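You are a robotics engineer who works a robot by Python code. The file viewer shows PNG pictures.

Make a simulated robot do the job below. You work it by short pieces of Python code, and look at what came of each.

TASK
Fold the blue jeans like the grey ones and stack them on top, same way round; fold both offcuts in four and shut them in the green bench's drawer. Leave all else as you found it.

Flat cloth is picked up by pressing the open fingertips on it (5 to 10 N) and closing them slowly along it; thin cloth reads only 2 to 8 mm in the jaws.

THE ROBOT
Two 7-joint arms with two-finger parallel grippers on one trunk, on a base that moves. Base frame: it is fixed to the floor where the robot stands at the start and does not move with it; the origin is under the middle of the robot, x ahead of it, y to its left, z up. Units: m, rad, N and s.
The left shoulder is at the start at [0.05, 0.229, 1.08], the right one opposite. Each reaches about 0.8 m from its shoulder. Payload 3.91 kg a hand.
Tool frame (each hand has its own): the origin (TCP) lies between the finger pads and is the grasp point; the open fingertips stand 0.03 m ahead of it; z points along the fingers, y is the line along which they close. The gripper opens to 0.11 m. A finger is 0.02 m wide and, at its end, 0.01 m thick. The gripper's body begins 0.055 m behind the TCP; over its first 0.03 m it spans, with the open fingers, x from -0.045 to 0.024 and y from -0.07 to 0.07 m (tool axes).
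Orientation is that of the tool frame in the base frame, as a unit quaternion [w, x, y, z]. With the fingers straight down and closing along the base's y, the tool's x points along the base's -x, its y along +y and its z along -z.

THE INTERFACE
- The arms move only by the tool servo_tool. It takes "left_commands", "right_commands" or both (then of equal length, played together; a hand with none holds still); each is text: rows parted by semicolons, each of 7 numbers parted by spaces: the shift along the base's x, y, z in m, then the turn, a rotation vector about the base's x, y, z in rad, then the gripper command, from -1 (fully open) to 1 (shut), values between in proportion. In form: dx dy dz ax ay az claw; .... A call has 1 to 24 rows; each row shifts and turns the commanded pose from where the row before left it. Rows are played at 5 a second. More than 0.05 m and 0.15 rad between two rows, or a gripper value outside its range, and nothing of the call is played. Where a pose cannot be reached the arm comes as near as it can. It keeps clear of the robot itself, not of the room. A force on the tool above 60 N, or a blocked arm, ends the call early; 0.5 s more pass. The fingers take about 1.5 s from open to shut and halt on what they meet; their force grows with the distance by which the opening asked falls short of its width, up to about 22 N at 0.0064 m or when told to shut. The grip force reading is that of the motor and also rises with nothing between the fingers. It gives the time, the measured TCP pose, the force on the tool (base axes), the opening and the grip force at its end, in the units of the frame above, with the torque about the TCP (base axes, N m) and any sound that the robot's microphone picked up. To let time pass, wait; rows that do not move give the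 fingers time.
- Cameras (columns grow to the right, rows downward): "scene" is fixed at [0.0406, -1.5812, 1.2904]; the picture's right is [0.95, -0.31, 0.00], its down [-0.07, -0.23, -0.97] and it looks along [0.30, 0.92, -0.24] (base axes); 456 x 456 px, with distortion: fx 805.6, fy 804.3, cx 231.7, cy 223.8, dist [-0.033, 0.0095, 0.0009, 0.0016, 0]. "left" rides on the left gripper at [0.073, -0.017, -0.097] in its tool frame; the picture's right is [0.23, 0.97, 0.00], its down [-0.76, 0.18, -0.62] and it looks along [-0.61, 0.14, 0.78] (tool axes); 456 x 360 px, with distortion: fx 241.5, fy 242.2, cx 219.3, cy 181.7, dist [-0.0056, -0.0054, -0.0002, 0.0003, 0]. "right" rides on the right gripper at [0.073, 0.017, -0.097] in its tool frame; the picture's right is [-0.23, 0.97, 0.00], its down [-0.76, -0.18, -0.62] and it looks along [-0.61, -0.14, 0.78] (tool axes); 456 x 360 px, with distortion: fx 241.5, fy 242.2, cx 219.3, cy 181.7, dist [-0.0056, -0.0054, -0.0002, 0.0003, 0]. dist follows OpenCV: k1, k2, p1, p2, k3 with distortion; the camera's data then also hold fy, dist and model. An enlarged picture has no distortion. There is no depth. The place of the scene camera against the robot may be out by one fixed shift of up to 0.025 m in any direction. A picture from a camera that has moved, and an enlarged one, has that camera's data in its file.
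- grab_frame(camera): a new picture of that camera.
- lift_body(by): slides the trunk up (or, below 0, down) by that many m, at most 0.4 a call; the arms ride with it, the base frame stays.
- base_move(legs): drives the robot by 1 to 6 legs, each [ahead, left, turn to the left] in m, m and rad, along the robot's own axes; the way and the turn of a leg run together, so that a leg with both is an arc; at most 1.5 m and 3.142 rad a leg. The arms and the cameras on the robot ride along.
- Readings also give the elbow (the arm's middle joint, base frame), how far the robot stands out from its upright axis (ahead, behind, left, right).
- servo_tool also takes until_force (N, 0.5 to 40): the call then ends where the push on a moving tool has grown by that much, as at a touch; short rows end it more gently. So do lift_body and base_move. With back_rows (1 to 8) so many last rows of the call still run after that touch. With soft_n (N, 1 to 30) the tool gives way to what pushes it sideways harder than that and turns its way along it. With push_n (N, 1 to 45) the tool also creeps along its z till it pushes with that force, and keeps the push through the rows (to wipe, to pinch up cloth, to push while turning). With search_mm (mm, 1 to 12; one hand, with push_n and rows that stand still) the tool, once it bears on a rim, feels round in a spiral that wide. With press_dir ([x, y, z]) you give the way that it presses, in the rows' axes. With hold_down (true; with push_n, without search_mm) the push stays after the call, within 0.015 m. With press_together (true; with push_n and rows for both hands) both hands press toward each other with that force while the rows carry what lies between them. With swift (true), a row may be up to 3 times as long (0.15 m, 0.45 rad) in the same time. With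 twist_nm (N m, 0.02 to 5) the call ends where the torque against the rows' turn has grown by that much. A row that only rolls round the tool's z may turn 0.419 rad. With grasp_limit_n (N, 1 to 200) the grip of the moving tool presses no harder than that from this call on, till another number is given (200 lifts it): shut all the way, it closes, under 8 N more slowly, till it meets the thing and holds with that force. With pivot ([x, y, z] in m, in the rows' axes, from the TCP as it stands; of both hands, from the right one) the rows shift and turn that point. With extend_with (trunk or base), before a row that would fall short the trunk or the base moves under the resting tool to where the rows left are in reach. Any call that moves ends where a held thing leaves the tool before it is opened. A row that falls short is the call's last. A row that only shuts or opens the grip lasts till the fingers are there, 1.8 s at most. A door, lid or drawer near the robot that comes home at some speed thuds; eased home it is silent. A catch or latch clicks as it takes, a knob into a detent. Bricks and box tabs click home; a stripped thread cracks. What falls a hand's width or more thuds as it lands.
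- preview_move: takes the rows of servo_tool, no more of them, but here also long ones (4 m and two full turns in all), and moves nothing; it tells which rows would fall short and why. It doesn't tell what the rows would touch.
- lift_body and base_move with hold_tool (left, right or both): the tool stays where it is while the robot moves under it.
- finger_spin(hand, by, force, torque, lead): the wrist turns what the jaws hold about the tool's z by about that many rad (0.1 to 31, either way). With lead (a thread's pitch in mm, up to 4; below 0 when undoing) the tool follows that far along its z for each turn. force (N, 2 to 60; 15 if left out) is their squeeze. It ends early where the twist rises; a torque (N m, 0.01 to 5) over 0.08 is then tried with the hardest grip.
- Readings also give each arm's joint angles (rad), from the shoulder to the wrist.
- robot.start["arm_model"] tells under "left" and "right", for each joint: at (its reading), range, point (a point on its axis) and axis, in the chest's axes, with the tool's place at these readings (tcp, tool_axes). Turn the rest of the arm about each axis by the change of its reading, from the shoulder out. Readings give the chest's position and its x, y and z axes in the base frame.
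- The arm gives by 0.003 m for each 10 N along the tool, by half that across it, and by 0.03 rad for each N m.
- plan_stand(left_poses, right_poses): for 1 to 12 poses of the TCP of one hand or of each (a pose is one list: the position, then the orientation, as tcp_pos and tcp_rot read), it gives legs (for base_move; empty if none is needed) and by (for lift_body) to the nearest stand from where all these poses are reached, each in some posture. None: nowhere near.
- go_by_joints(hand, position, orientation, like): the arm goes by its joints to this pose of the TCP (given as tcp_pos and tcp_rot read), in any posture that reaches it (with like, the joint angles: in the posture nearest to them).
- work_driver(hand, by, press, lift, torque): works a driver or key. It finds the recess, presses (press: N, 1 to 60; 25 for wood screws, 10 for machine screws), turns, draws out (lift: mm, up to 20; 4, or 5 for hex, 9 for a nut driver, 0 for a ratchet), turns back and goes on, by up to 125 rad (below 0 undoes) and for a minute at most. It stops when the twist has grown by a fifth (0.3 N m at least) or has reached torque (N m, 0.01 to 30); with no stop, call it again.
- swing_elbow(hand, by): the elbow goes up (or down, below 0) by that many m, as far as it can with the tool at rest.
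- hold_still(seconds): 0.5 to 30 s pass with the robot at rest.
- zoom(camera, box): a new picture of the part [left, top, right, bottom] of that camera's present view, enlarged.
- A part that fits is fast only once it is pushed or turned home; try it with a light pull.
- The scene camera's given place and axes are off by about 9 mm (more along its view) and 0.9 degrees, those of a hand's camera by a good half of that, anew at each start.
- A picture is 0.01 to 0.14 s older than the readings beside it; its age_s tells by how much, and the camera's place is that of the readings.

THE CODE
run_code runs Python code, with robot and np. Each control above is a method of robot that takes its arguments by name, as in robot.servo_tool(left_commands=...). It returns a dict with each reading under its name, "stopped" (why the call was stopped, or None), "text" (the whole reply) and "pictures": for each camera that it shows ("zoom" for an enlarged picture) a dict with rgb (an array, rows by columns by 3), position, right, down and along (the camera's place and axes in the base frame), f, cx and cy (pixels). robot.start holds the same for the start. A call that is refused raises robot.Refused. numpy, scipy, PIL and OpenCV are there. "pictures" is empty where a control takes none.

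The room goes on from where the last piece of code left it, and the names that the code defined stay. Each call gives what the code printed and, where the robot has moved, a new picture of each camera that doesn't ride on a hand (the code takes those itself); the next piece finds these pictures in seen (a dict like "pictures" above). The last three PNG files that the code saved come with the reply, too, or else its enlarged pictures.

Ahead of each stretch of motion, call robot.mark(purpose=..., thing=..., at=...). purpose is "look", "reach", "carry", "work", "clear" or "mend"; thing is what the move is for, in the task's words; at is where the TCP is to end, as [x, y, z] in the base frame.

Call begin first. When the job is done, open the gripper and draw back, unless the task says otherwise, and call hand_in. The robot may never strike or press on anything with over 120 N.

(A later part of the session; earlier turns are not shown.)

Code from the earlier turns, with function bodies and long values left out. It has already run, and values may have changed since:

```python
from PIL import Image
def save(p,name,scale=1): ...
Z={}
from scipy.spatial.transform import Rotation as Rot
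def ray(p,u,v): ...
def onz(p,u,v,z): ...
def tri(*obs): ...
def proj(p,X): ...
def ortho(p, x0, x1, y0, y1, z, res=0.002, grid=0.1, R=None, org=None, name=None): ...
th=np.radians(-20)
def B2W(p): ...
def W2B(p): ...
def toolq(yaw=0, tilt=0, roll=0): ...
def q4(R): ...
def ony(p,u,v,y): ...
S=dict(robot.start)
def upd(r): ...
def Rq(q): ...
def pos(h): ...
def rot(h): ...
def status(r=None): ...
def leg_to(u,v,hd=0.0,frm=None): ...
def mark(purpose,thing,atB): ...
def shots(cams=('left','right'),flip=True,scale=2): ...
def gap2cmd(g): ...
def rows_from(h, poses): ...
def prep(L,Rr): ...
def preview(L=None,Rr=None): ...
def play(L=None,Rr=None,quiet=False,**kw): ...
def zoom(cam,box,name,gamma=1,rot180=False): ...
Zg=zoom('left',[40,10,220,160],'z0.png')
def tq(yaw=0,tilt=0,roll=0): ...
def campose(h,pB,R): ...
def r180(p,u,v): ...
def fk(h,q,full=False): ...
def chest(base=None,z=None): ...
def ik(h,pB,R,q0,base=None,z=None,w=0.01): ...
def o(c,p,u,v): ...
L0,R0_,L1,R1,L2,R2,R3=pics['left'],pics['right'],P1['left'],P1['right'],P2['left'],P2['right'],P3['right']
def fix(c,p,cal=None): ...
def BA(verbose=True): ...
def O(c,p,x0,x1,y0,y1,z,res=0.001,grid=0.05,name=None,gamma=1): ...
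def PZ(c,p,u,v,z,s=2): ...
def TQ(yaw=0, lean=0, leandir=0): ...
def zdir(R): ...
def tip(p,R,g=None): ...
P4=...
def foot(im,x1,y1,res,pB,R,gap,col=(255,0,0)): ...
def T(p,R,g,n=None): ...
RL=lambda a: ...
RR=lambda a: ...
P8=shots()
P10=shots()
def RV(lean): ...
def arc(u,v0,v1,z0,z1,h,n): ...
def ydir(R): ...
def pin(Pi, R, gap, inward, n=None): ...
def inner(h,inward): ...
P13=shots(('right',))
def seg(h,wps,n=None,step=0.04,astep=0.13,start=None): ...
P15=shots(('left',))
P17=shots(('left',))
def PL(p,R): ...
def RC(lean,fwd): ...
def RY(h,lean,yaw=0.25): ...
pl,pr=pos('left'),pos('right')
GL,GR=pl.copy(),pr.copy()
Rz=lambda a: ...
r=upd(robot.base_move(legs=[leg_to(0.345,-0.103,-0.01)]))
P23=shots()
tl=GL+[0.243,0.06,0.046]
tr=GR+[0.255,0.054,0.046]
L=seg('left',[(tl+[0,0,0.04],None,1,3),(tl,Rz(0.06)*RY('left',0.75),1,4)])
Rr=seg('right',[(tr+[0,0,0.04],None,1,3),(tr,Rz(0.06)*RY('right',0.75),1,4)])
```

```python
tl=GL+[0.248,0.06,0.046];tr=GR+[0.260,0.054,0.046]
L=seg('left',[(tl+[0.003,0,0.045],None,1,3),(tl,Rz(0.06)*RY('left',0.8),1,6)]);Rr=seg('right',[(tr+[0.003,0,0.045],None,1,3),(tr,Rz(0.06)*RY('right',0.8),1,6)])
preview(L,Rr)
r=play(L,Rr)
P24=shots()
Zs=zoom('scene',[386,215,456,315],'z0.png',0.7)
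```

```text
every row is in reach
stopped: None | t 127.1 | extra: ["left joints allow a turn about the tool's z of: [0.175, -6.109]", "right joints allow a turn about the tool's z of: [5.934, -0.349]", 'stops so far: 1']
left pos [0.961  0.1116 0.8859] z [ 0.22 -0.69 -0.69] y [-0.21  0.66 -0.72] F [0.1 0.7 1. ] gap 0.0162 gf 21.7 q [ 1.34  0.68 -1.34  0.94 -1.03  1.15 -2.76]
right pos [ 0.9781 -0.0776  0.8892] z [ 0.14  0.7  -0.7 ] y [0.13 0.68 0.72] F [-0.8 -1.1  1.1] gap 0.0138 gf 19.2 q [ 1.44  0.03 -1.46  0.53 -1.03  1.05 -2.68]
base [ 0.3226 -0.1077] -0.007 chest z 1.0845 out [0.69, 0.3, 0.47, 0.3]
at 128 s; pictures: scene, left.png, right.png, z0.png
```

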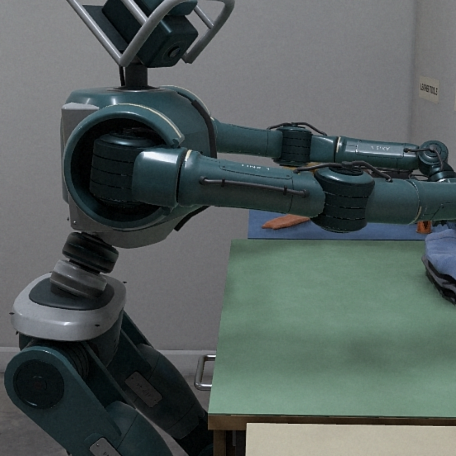

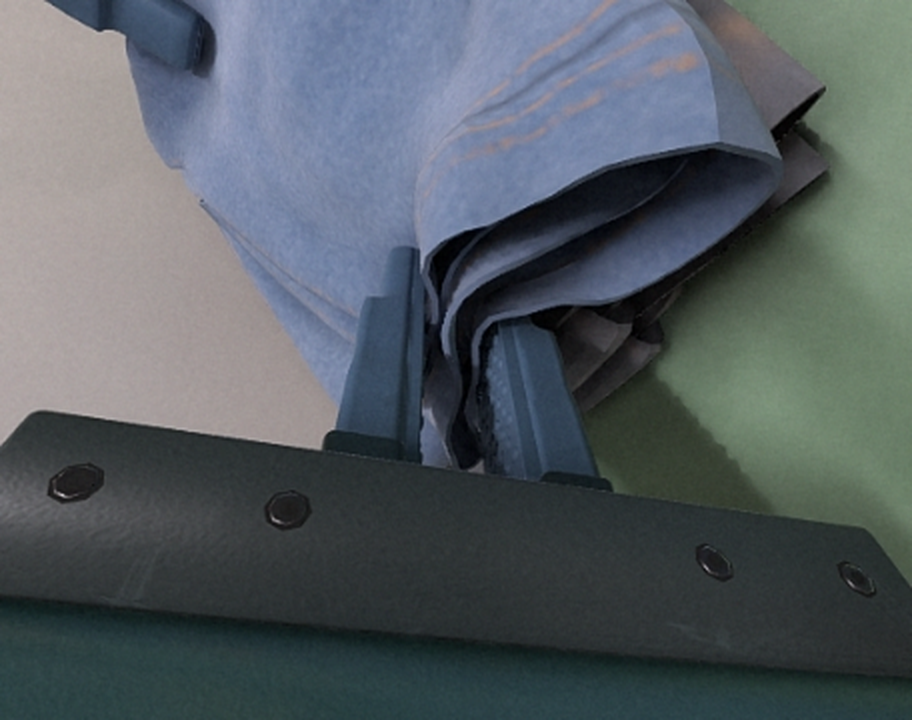

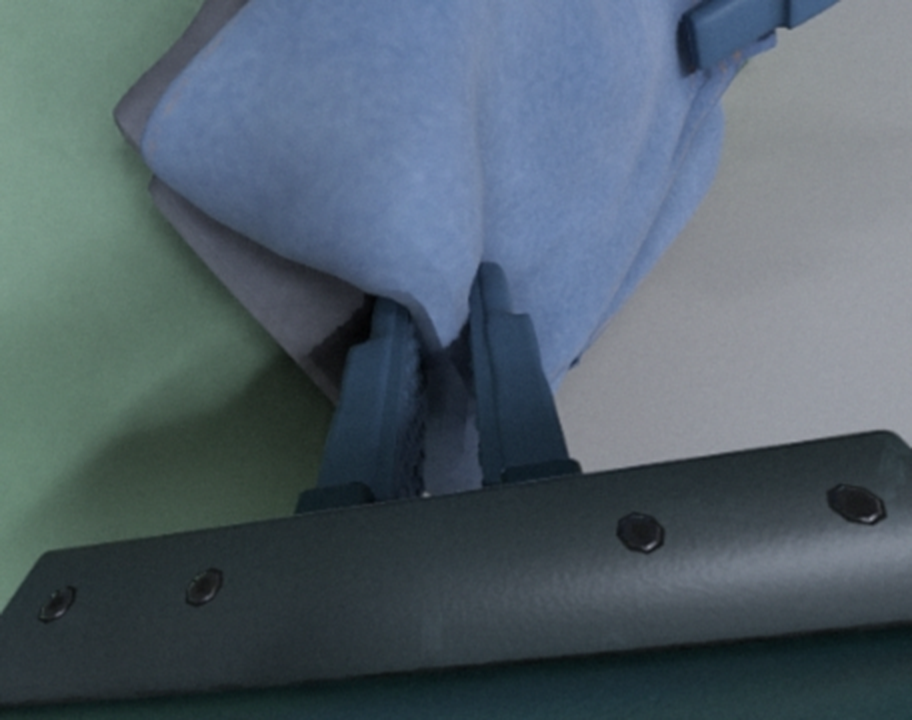

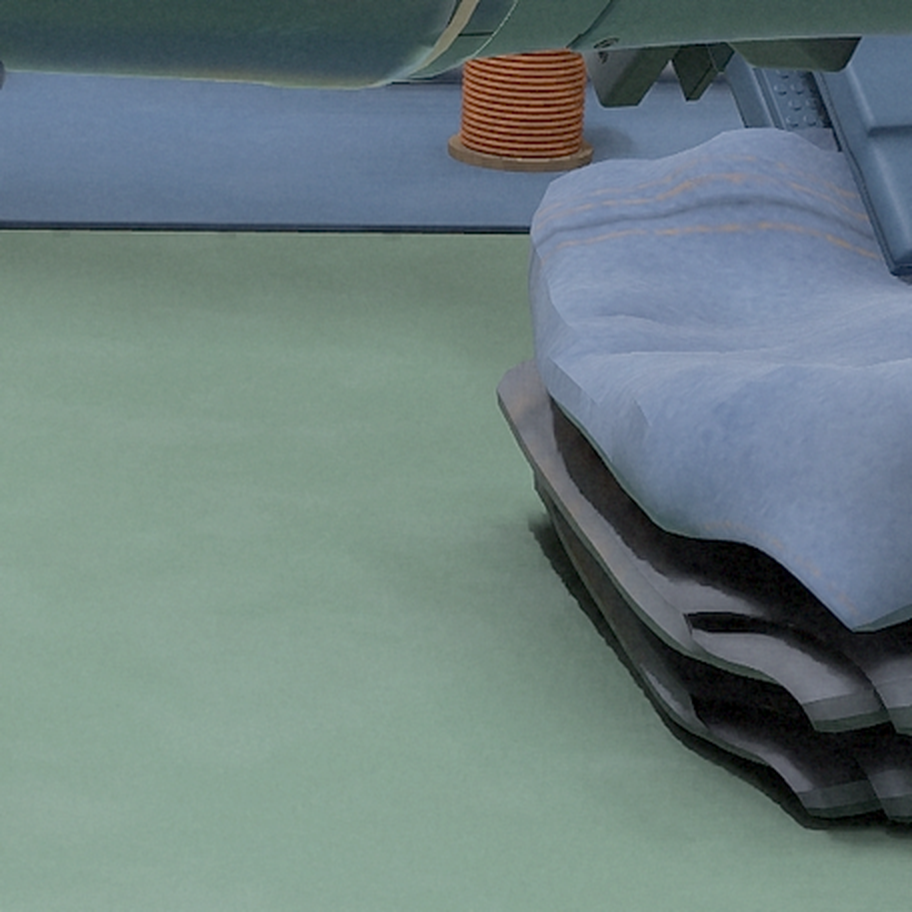

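```python
mark('clear','blue jeans',[0.86,0.17,1.02])
W={};g=gap2cmd(0.048)
for h,s in(('left',1),('right',-1)):
    p=pos(h);y=ydir(rot(h));upv=y*np.sign(y[2]);p1=p+upv*0.017
    R2=Rz(0.06)*RY(h,0.65,0.35)
    W[h]=seg(h,[(p1,None,g,4),(p1+[-0.012,s*0.05,0.002],R2,g,4),(p1+[-0.022,s*0.085,0.012],None,g,2),(p1+[-0.05,s*0.09,0.06],RY(h,0.4,0.3),-1,2),([0.86,0.018+s*0.16,1.02],RY(h,0.25,0.25),-1,3)])
preview(W['left'],W['right'])
r=play(W['left'],W['right'])
P25=shots()
Zs=zoom('scene',[386,215,456,315],'z0.png',0.7)
```

```text
every row is in reach
stopped: None | t 131.5 | extra: ["left joints allow a turn about the tool's z of: [0.524, -5.411]", "right joints allow a turn about the tool's z of: [5.411, -1.047]", 'stops so far: 1']
left pos [0.86   0.1788 1.0197] z [ 0.06 -0.24 -0.97] y [-0.24  0.94 -0.24] F [-0.4 -0.   0.2] gap 0.1101 gf 0.1 q [ 1.8   0.89 -1.54  1.36 -1.29  1.63 -2.37]
right pos [ 0.8605 -0.1418  1.0197] z [ 0.06  0.24 -0.97] y [0.24 0.94 0.25] F [-0.2 -0.5  0.9] gap 0.1099 gf 0.1 q [ 1.9   0.3  -1.71  1.26 -1.17  1.4  -1.96]
base [ 0.3225 -0.1076] -0.007 chest z 1.0845 out [0.58, 0.3, 0.52, 0.37]
at 131 s; pictures: scene, left.png, right.png, z0.png
```

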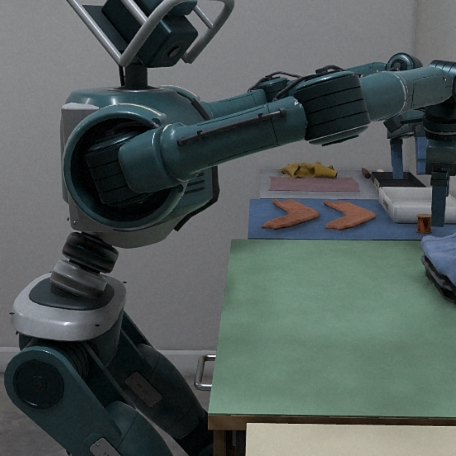

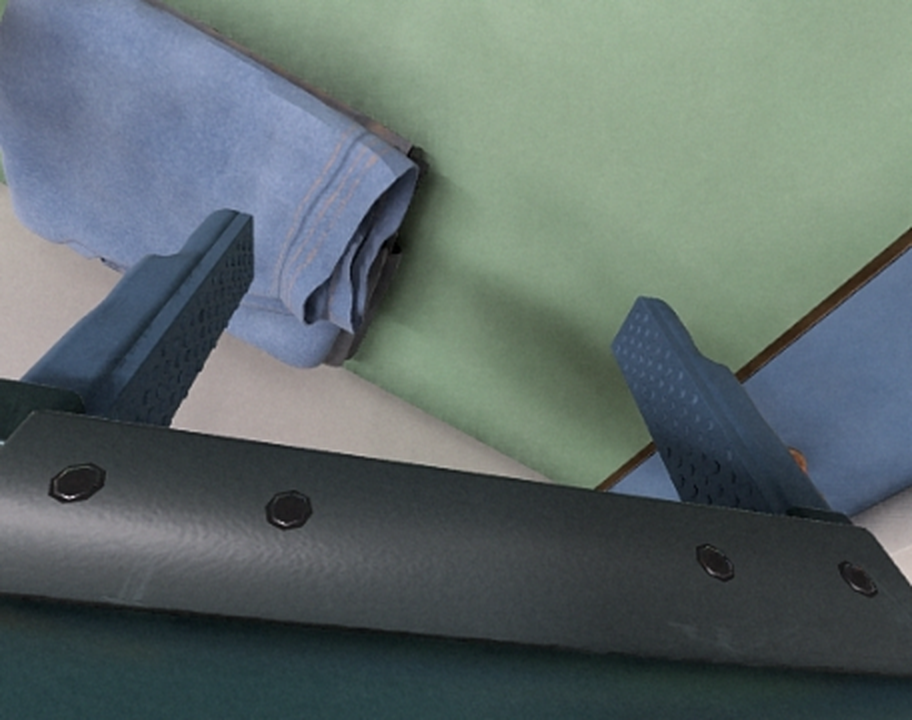

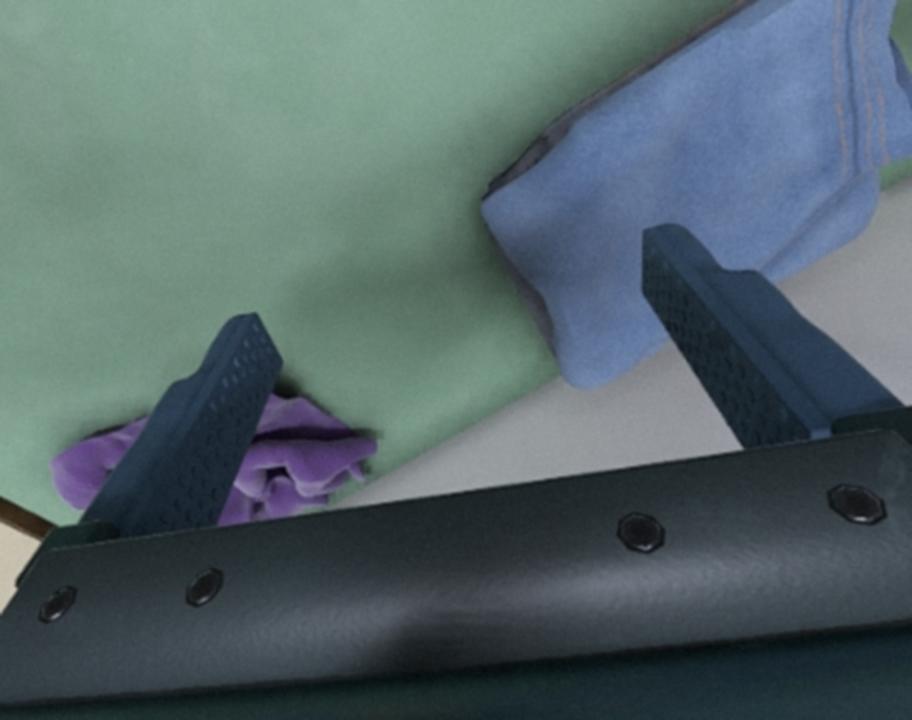

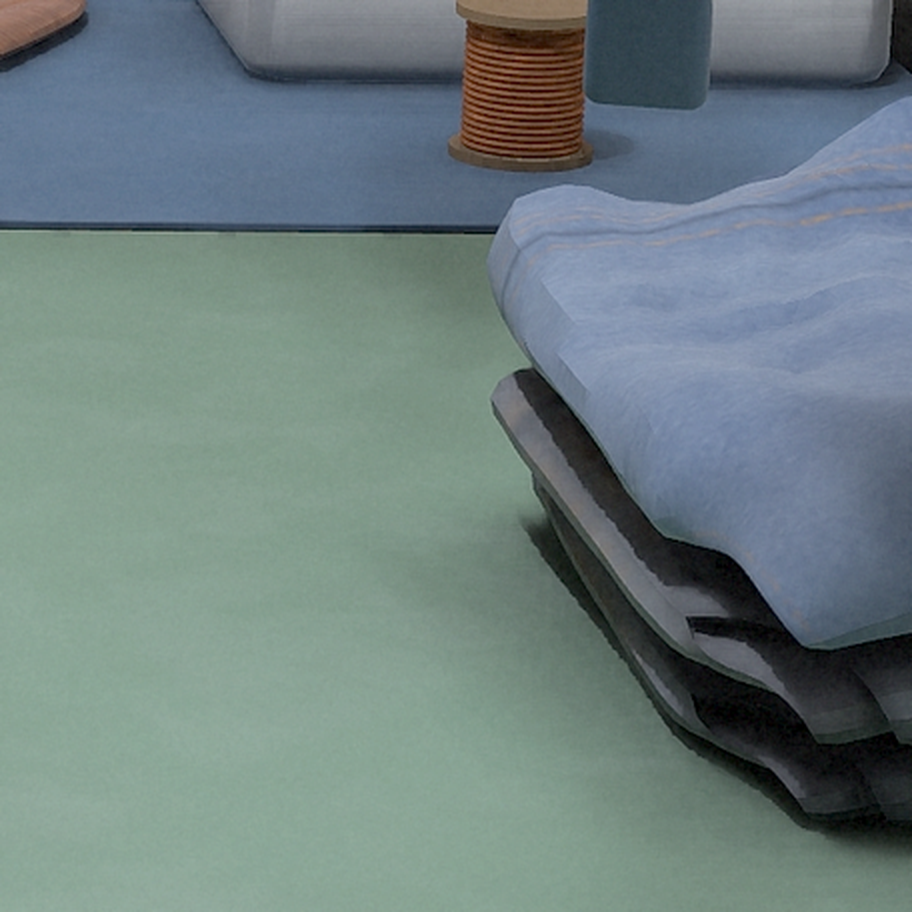

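```python
a=O('left',P25['left'],0.84,1.14,-0.15,0.2,0.868,res=0.0007);b=O('right',P25['right'],0.84,1.14,-0.15,0.2,0.868,res=0.0007);c=O('left',Zg,0.84,1.14,-0.15,0.2,0.839,res=0.0007)
Image.fromarray(np.vstack([np.hstack([a,b]),np.hstack([c,c*0])])).save('o1.png')
Zp2=zoom('right',[15,175,200,275],'z1.png',0.7,True)
```

```text
at 131 s; pictures: o1.png, z1.png
```

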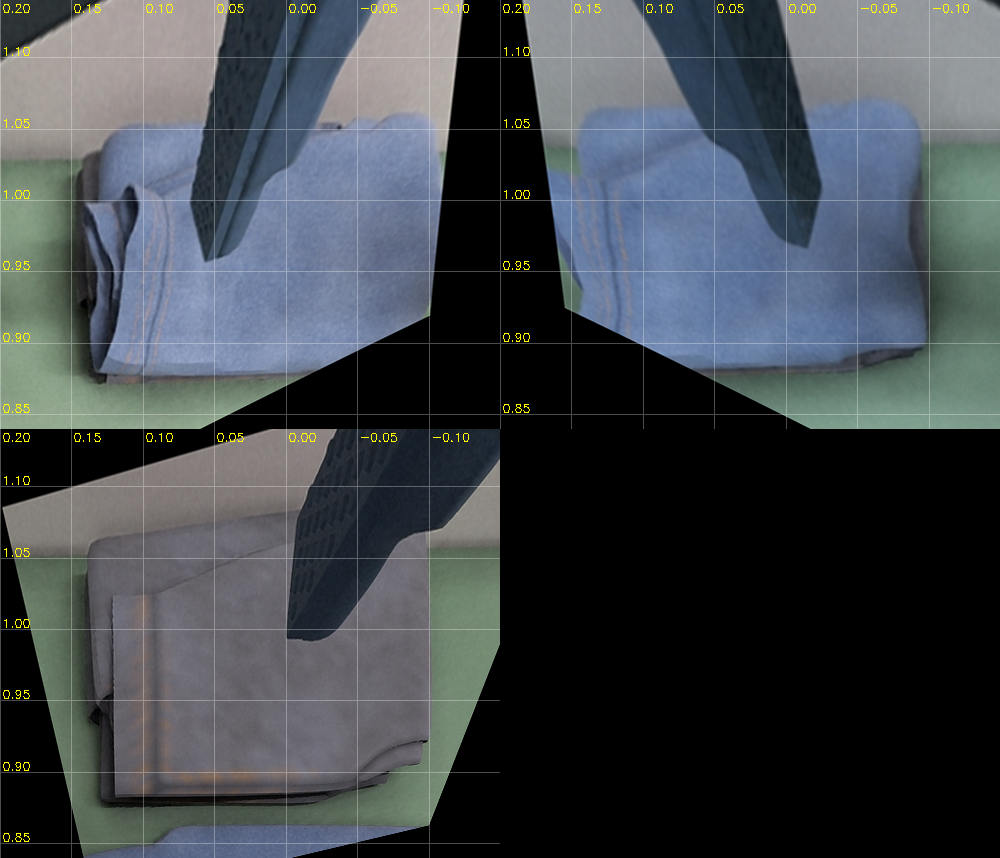

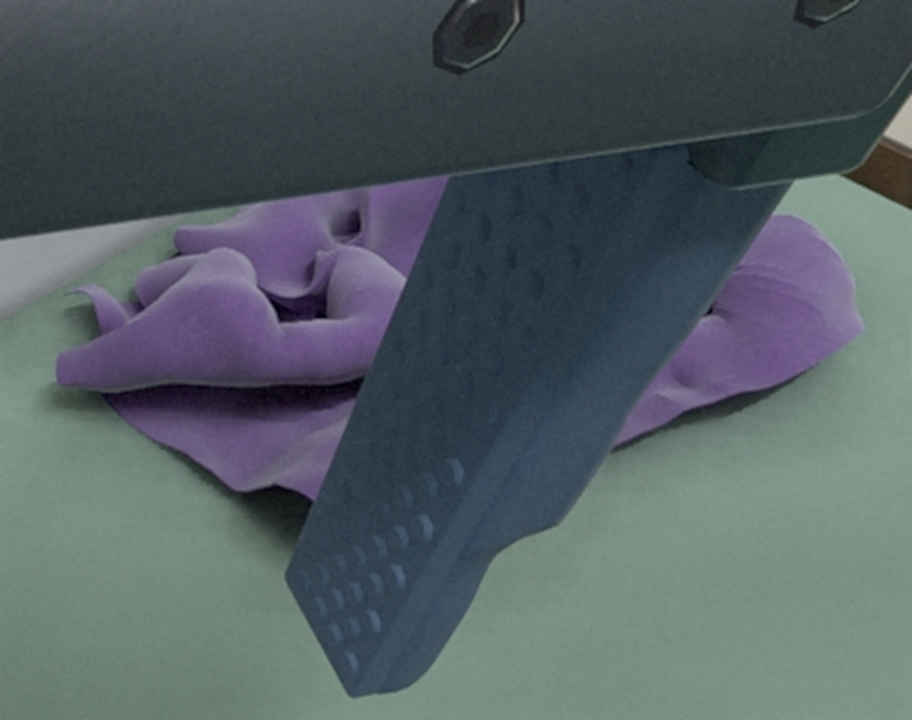

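```python
print('wall floor line',PZ('scene',Z[3],200,615,0.0),PZ('scene',Z[3],700,622,0.0))
for z in(0.76,0.78,0.80,0.82):
    print(z,'blue',PZ('scene',Z[2],49,637,z),PZ('scene',Z[2],57,473,z),'grey',PZ('scene',Z[2],100,470,z),PZ('scene',Z[2],100,352,z),PZ('scene',Z[2],718,355,z))
# triangulate with the left hand picture that saw along the row
LP=P15['left'] 
a=O('scene',Z[5],0.5,1.1,0.7,1.45,0.80,res=0.001,name='o1.png')
Image.fromarray(np.asarray(P13['right']['rgb']).astype(np.uint8)[::-1,::-1]).resize((912,720)).save('o2.png')
```

```text
wall floor line [-0.2294  1.3631  0.    ] [0.3093 1.3935 0.    ]
0.76 blue [0.5198 0.5504 0.76  ] [0.5085 1.0658 0.76  ] grey [0.5414 1.082  0.76  ] [0.5306 1.6458 0.76  ] [1.1189 1.718  0.76  ]
0.78 blue [0.5221 0.4716 0.78  ] [0.5112 0.9668 0.78  ] grey [0.5428 0.9824 0.78  ] [0.5324 1.5241 0.78  ] [1.0977 1.5936 0.78  ]
0.8 blue [0.5244 0.3929 0.8   ] [0.5139 0.8679 0.8   ] grey [0.5442 0.8829 0.8   ] [0.5343 1.4025 0.8   ] [1.0765 1.4691 0.8   ]
0.82 blue [0.5266 0.3141 0.82  ] [0.5166 0.769  0.82  ] grey [0.5457 0.7833 0.82  ] [0.5361 1.2809 0.82  ] [1.0553 1.3446 0.82  ]
at 131 s; pictures: o1.png, o2.png
```

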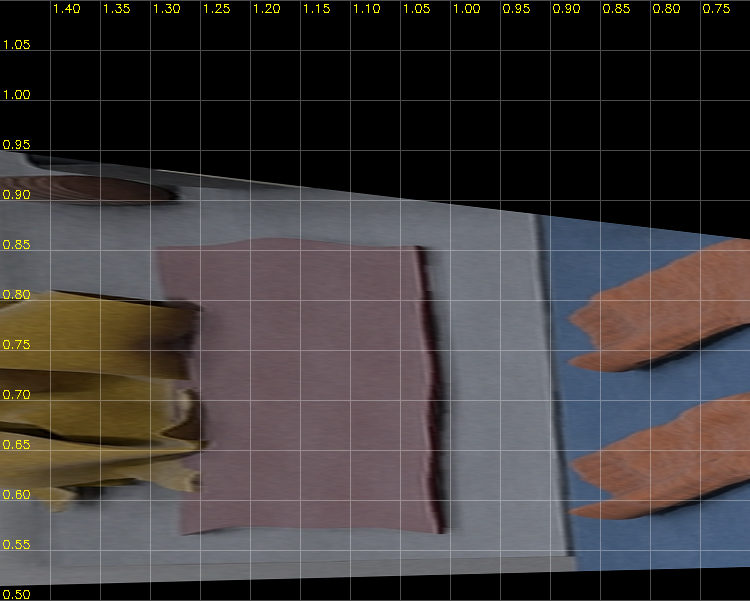

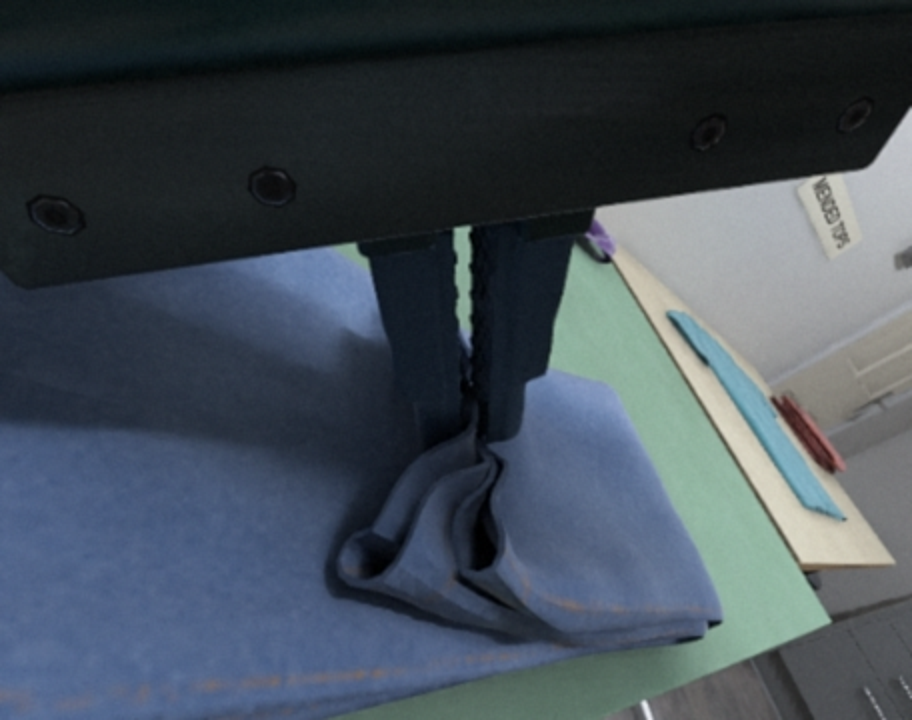

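```python
for n,p,u,v in[('P4',P4['left'],870,470),('P8',P8['left'],870,482),('P10',P10['left'],870,484),('P17',P17['left'],900,540),('P17 paper',P17['left'],860,425)]:
    print(n,[PZ('left',p,u,v,z).round(2) for z in(0,0.3)])
X,e=tri((fix('left',P4['left']),433,234),(fix('left',P8['left']),434,240));print(W2B(X),e)
ims=[O('left',p,-0.9,0.7,-0.3,1.5,0.0,res=0.004,grid=0.2) for p in(P4['left'],P8['left'],P17['left'],L0)]
Image.fromarray(np.vstack([np.hstack(ims[:2]),np.hstack(ims[2:])])).save('o1.png')
```

```text
P4 [array([-0.87,  1.06,  0.  ]), array([-0.36,  0.79,  0.3 ])]
P8 [array([-0.49,  0.89, -0.  ]), array([-0.15,  0.67,  0.3 ])]
P10 [array([-0.49,  0.89,  0.  ]), array([-0.19,  0.68,  0.3 ])]
P17 [array([-1.32,  1.07, -0.  ]), array([-0.68,  0.69,  0.3 ])]
P17 paper [array([-0.7 ,  0.58,  0.  ]), array([-0.25,  0.35,  0.3 ])]
[0.2759 0.4163 0.6731] [0.0218, 0.0218]
at 131 s; pictures: o1.png
```

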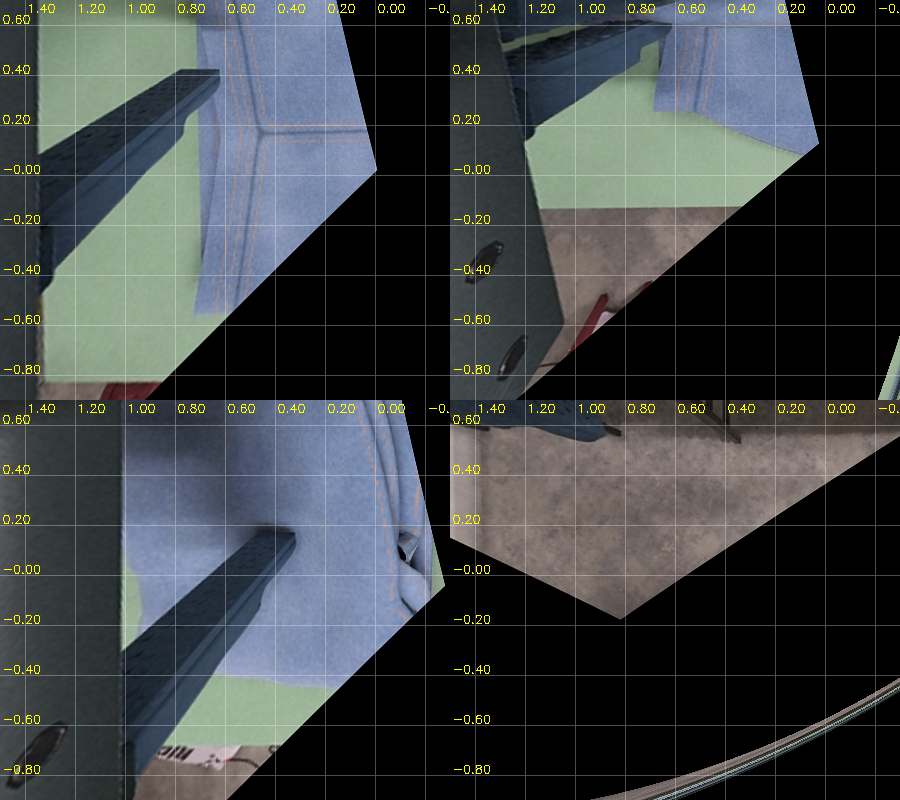

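```python
mark('reach','offcuts',[0.62,1.08,1.08])
play(seg('left',[([0.80,0.13,1.09],tq(0.25,0.0),-1,5)]),seg('right',[([0.76,-0.22,1.06],tq(0.0,0.0),-1,5)]))
lg=leg_to(0.14,0.82,0.0);print(lg)
r=upd(robot.base_move(legs=[lg]));status(r)
P26=shots()
```

```text
stopped: None | t 132.9 | extra: ["left joints allow a turn about the tool's z of: [0.873, -5.411]", "right joints allow a turn about the tool's z of: [5.411, -1.047]", 'stops so far: 1']
left pos [0.8004 0.1287 1.09  ] z [-0.    0.01 -1.  ] y [-0.25  0.97  0.01] F [-0.5  0.   0. ] gap 0.1101 gf 0.0 q [ 2.03  0.78 -1.62  1.53 -1.25  1.86 -2.09]
right pos [ 0.7597 -0.2197  1.0601] z [ 0.  0. -1.] y [0.01 1.   0.  ] F [-0.3  0.1  0.2] gap 0.1099 gf 0.0 q [ 2.08  0.52 -1.71  1.67 -1.12  1.64 -2.01]
base [ 0.3225 -0.1076] -0.007 chest z 1.085 out [0.52, 0.3, 0.5, 0.43]
[-0.18575843002054188, 0.9269344482677392, 0.0069341496011340875]
stopped: stopped in leg 1: the robot was blocked (the scanner: something stands in the base's way); the commanded pose is now the measured one | t 140.2 | extra: ['stops so far: 2', "stopped in leg 1: the robot was blocked (the scanner: something stands in the base's way); the commanded pose is now the measured one"]
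left pos [0.7388 0.4403 1.09  ] z [-0.  0. -1.] y [-0.25  0.97  0.  ] F [-0.5 -0.4  0. ] gap 0.1101 gf 0.1 q [ 2.03  0.78 -1.61  1.53 -1.25  1.86 -2.1 ]
right pos [0.6997 0.0916 1.0598] z [-0.  0. -1.] y [-0.  1.  0.] F [-0.2 -0.4 -0.1] gap 0.1099 gf 0.1 q [ 2.08  0.52 -1.71  1.66 -1.12  1.65 -2.02]
base [0.2629 0.1955] -0.01 chest z 1.085 out [0.52, 0.3, 0.5, 0.43]
at 140 s; pictures: scene, left.png, right.png
```

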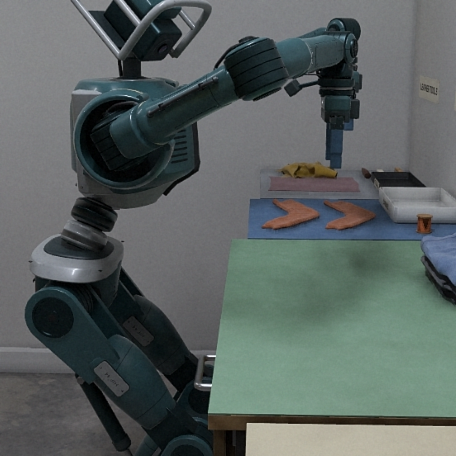

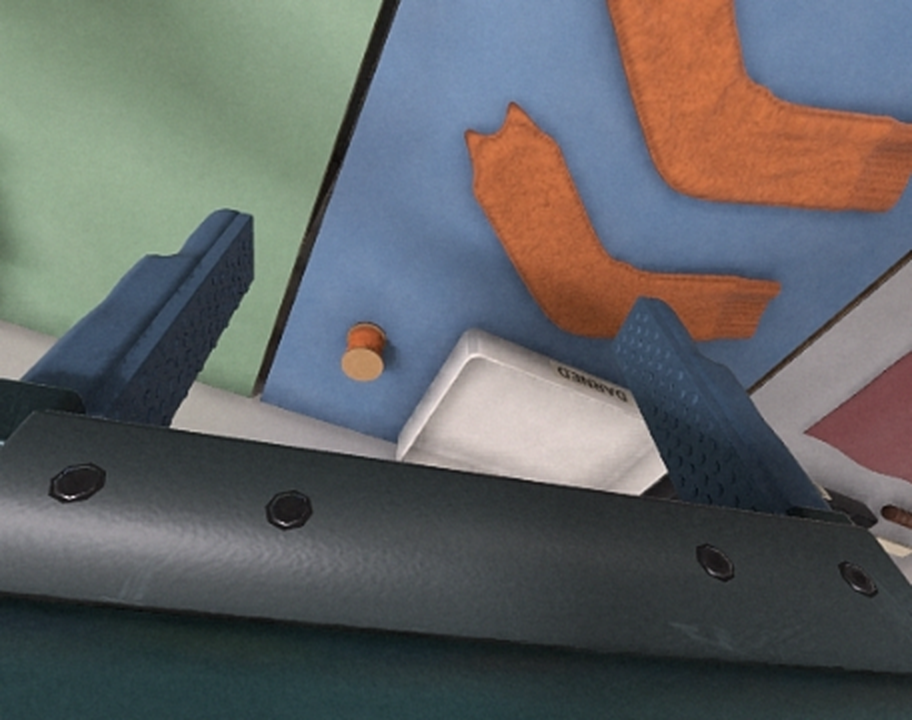

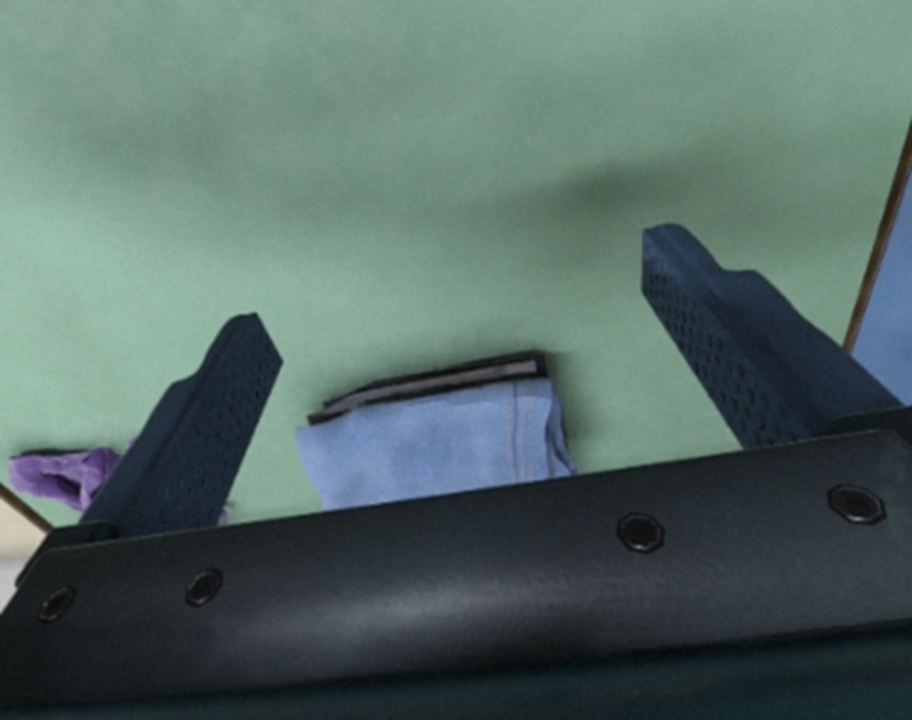

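```python
x,y,a=S['robot x, y, heading']
l1=leg_to(0.15,0.195,-0.01);p=B2W([0.15,0.195,0]);l2=leg_to(0.14,0.82,0.0,frm=(p[0],p[1],th-0.01));print(l1,l2)
r=upd(robot.base_move(legs=[l1,l2]));status(r)
P26=shots()
```

```text
[-0.1128774542737451, -0.0016246940610862431, -6.58503988659187e-05] [-0.013124916666526909, 0.6249447916579859, 0.010000000000000009]
stopped: None | t 147.1 | extra: ['stops so far: 2']
left pos [0.6018 1.0833 1.0901] z [-0.  0. -1.] y [-0.27  0.96  0.  ] F [-0.3 -0.4  0.3] gap 0.1101 gf 0.0 q [ 2.03  0.78 -1.61  1.53 -1.25  1.86 -2.1 ]
right pos [0.5714 0.7335 1.0596] z [-0.  0. -1.] y [-0.03  1.    0.  ] F [-0.7 -0.4  0. ] gap 0.1099 gf 0.0 q [ 2.08  0.52 -1.71  1.66 -1.12  1.65 -2.02]
base [0.1261 0.8316] 0.018 chest z 1.0847 out [0.52, 0.3, 0.5, 0.43]
at 147 s; pictures: scene, left.png, right.png
```

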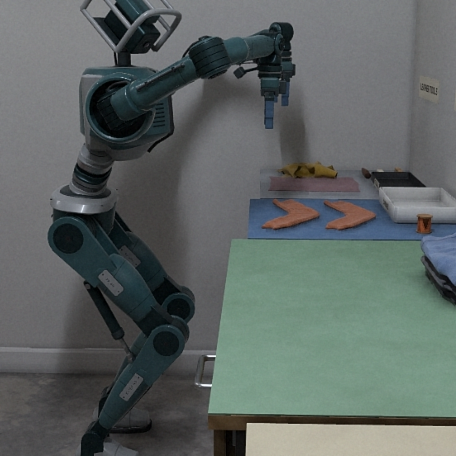

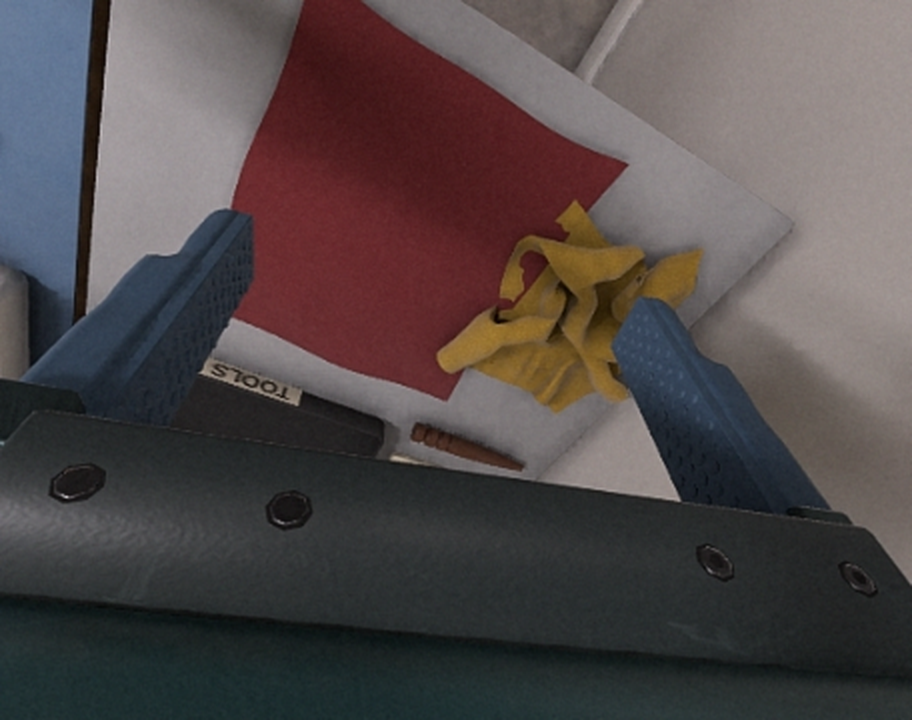

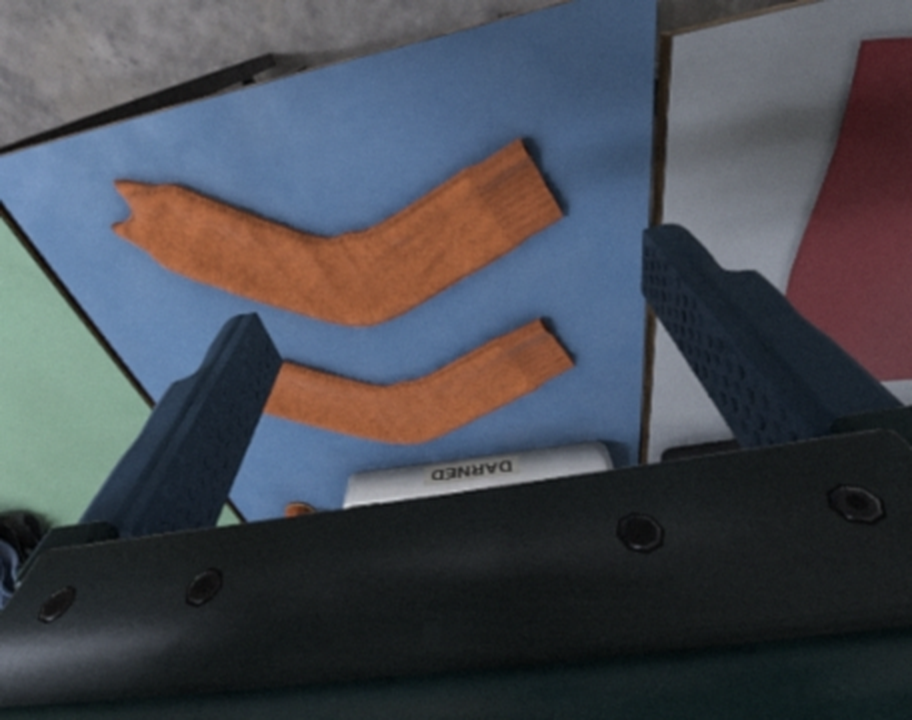

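```python
Zy=zoom('left',[210,90,360,215],'z0.png',0.65)
Zr=zoom('left',[105,0,325,205],'z1.png',0.65)
Zs=zoom('scene',[265,150,345,200],'z2.png',0.7)
```

```text
at 147 s; pictures: z0.png, z1.png, z2.png
```

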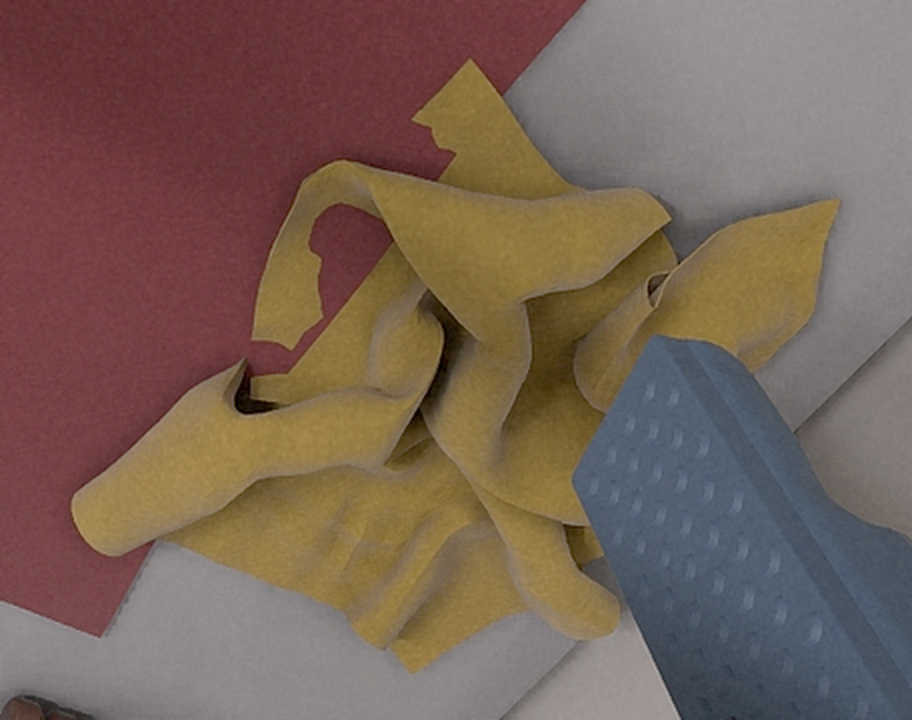

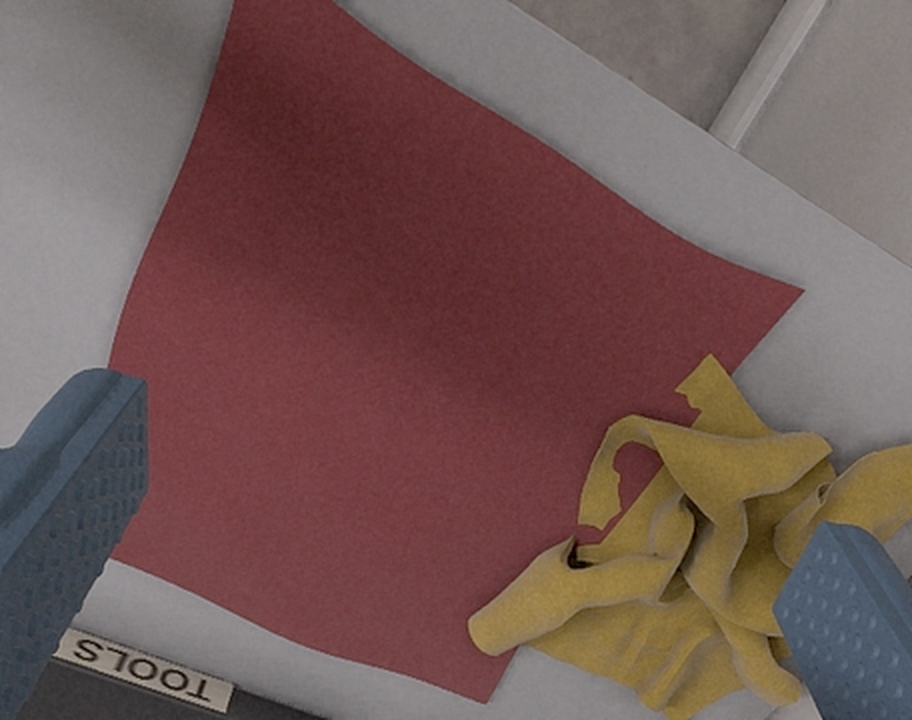

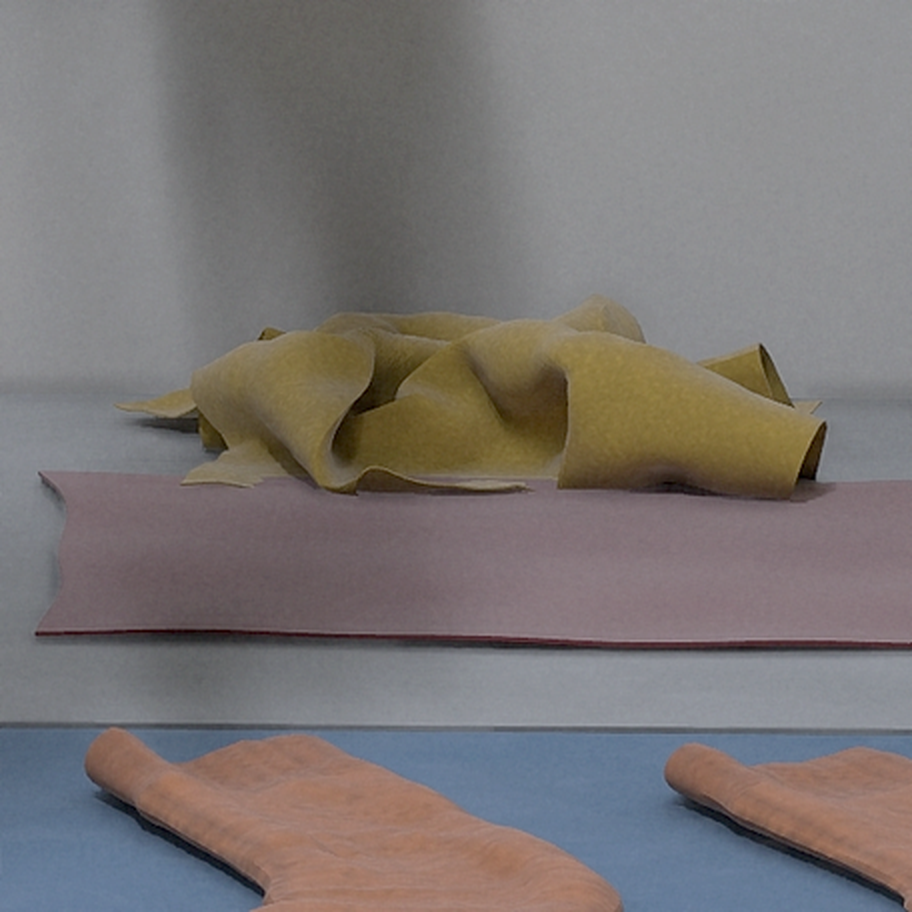

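```python
def TR(*obs):
    X,e=tri(*[(fix(c,p),(u+0.5)/2-0.5,(v+0.5)/2-0.5) for c,p,u,v in obs]);return W2B(X),e
print('red nl',TR(('left',Zr,804,290),('scene',Z[5],102,487)))
print('red fl',TR(('left',Zr,487,703),('scene',Z[5],742,492)))
print('red nr',TR(('right',P26['right'],860,42),('scene',Z[5],100,594)))
print('bench nl',TR(('left',P26['left'],793,222),('scene',Z[5],37,433)))
print('bench nr',TR(('right',P26['right'],672,36),('scene',Z[5],40,652)))
for n,a,b in[('point',(836,200),(117,406)),('notch',(470,60),(182,483)),('strip',(255,340),(527,488)),('tube',(75,515),(795,497)),('far',(412,672),(820,402)),('c245',(245,360),(567,375)),('c670',(670,220),(192,378)),('curl',(655,275),(270,330))]:
    print(n,TR(('left',Zy,*a),('scene',Zs,*b)))
O('left',Zy,0.53,0.87,1.15,1.5,0.81,res=0.0005,name='o1.png',gamma=0.7);
```

```text
red nl (array([0.5678, 1.2301, 0.8062]), [0.0023, 0.0023])
red fl (array([0.8478, 1.2263, 0.8113]), [0.0005, 0.0005])
red nr (array([0.5711, 0.9911, 0.8042]), [0.0043, 0.0043])
bench nl (array([0.5366, 1.3835, 0.8045]), [0.0031, 0.0031])
bench nr (array([0.5482, 0.8785, 0.8016]), [0.0036, 0.0036])
point (array([0.5907, 1.3312, 0.8105]), [0.0023, 0.0023])
notch (array([0.6096, 1.2112, 0.8079]), [0.0019, 0.0019])
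strip (array([0.7111, 1.2065, 0.8106]), [0.0027, 0.0027])
tube (array([0.7908, 1.1868, 0.816 ]), [0.0066, 0.0066])
far (array([0.804 , 1.3354, 0.8165]), [0.0007, 0.0007])
c245 (array([0.7131, 1.196 , 0.8422]), [0.006, 0.006])
c670 (array([0.6138, 1.2808, 0.8283]), [0.0033, 0.0033])
curl (array([0.6313, 1.2811, 0.842 ]), [0.0024, 0.0024])
at 147 s; pictures: o1.png
```

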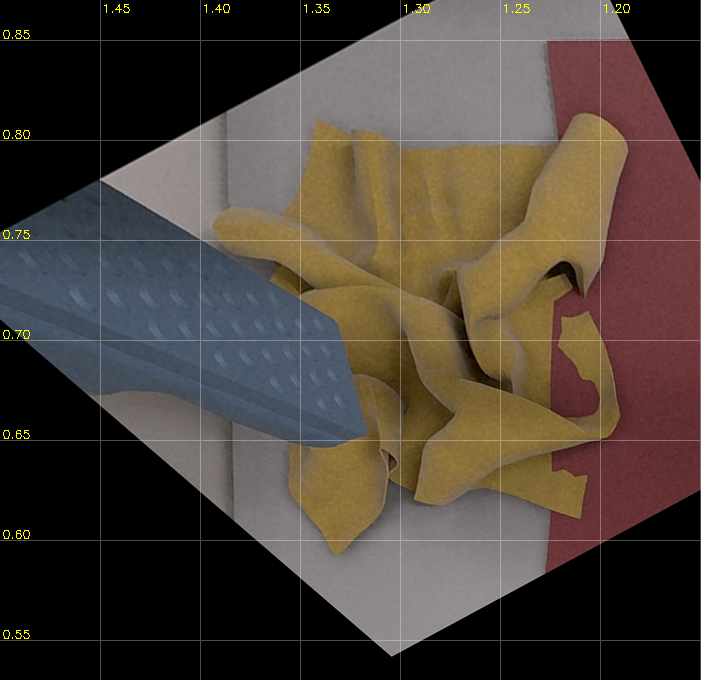

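```python
mark('reach','yellow offcut',[0.605,1.32,0.84])
r=upd(robot.base_move(legs=[leg_to(0.14,0.71,0.018)]));status(r)
RYc=TQ(1.571,0.2,np.pi/2)
tgt=tip([0.603,1.315,0.90],RYc)
q,e,a,el=ik('left',tip([0.603,1.33,0.805],RYc),RYc,np.array(S['left_joint angles']));print(q.round(2),e,a,el)
L=seg('left',[(tgt+[0,-0.06,0.05],RYc,gap2cmd(0.05),10),(tgt,RYc,gap2cmd(0.045),3)])
preview(L,None)
r=play(L,None);print('elbow',W2B(S['left_elbow']))
P27=shots(('left',))
O('left',P27['left'],0.53,0.77,1.18,1.42,0.805,res=0.0003,grid=0.02,name='o1.png',gamma=0.7);
```

```text
stopped: None | t 149.1 | extra: ['stops so far: 2']
left pos [0.6161 0.9587 1.0902] z [-0.  0. -1.] y [-0.27  0.96  0.  ] F [-0.1 -0.5  0.1] gap 0.1101 gf 0.0 q [ 2.03  0.78 -1.61  1.53 -1.25  1.86 -2.1 ]
right pos [0.5854 0.609  1.0599] z [-0.  0. -1.] y [-0.03  1.    0.  ] F [-0.4 -0.4  0.1] gap 0.1099 gf 0.1 q [ 2.08  0.52 -1.71  1.66 -1.12  1.65 -2.02]
base [0.1448 0.7082] 0.015 chest z 1.0849 out [0.52, 0.3, 0.5, 0.43]
[ 1.63  1.2  -1.91  1.09 -1.62  1.31 -1.67] 9.350944858187412e-06 8.993909606430115e-05 [0.3168 1.2221 1.0866]
every row is in reach
stopped: None | t 152.1 | extra: ["left joints allow a turn about the tool's z of: [1.222, -4.538]", 'stops so far: 2']
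left pos [0.6031 1.3086 0.9288] z [-0.    0.2  -0.98] y [-1. -0. -0.] F [-0.3 -0.5  0.3] gap 0.0466 gf 0.1 q [ 1.83  1.23 -1.85  1.16 -1.68  1.56 -1.66]
right pos [0.5855 0.6088 1.0598] z [-0.  0. -1.] y [-0.03  1.    0.  ] F [-0.2 -0.5  0. ] gap 0.1099 gf 0.0 q [ 2.08  0.52 -1.71  1.67 -1.12  1.64 -2.02]
base [0.1449 0.7079] 0.015 chest z 1.0858 out [0.53, 0.3, 0.63, 0.43]
elbow [0.3064 1.2226 1.112 ]
at 152 s; pictures: scene, left.png, o1.png
```

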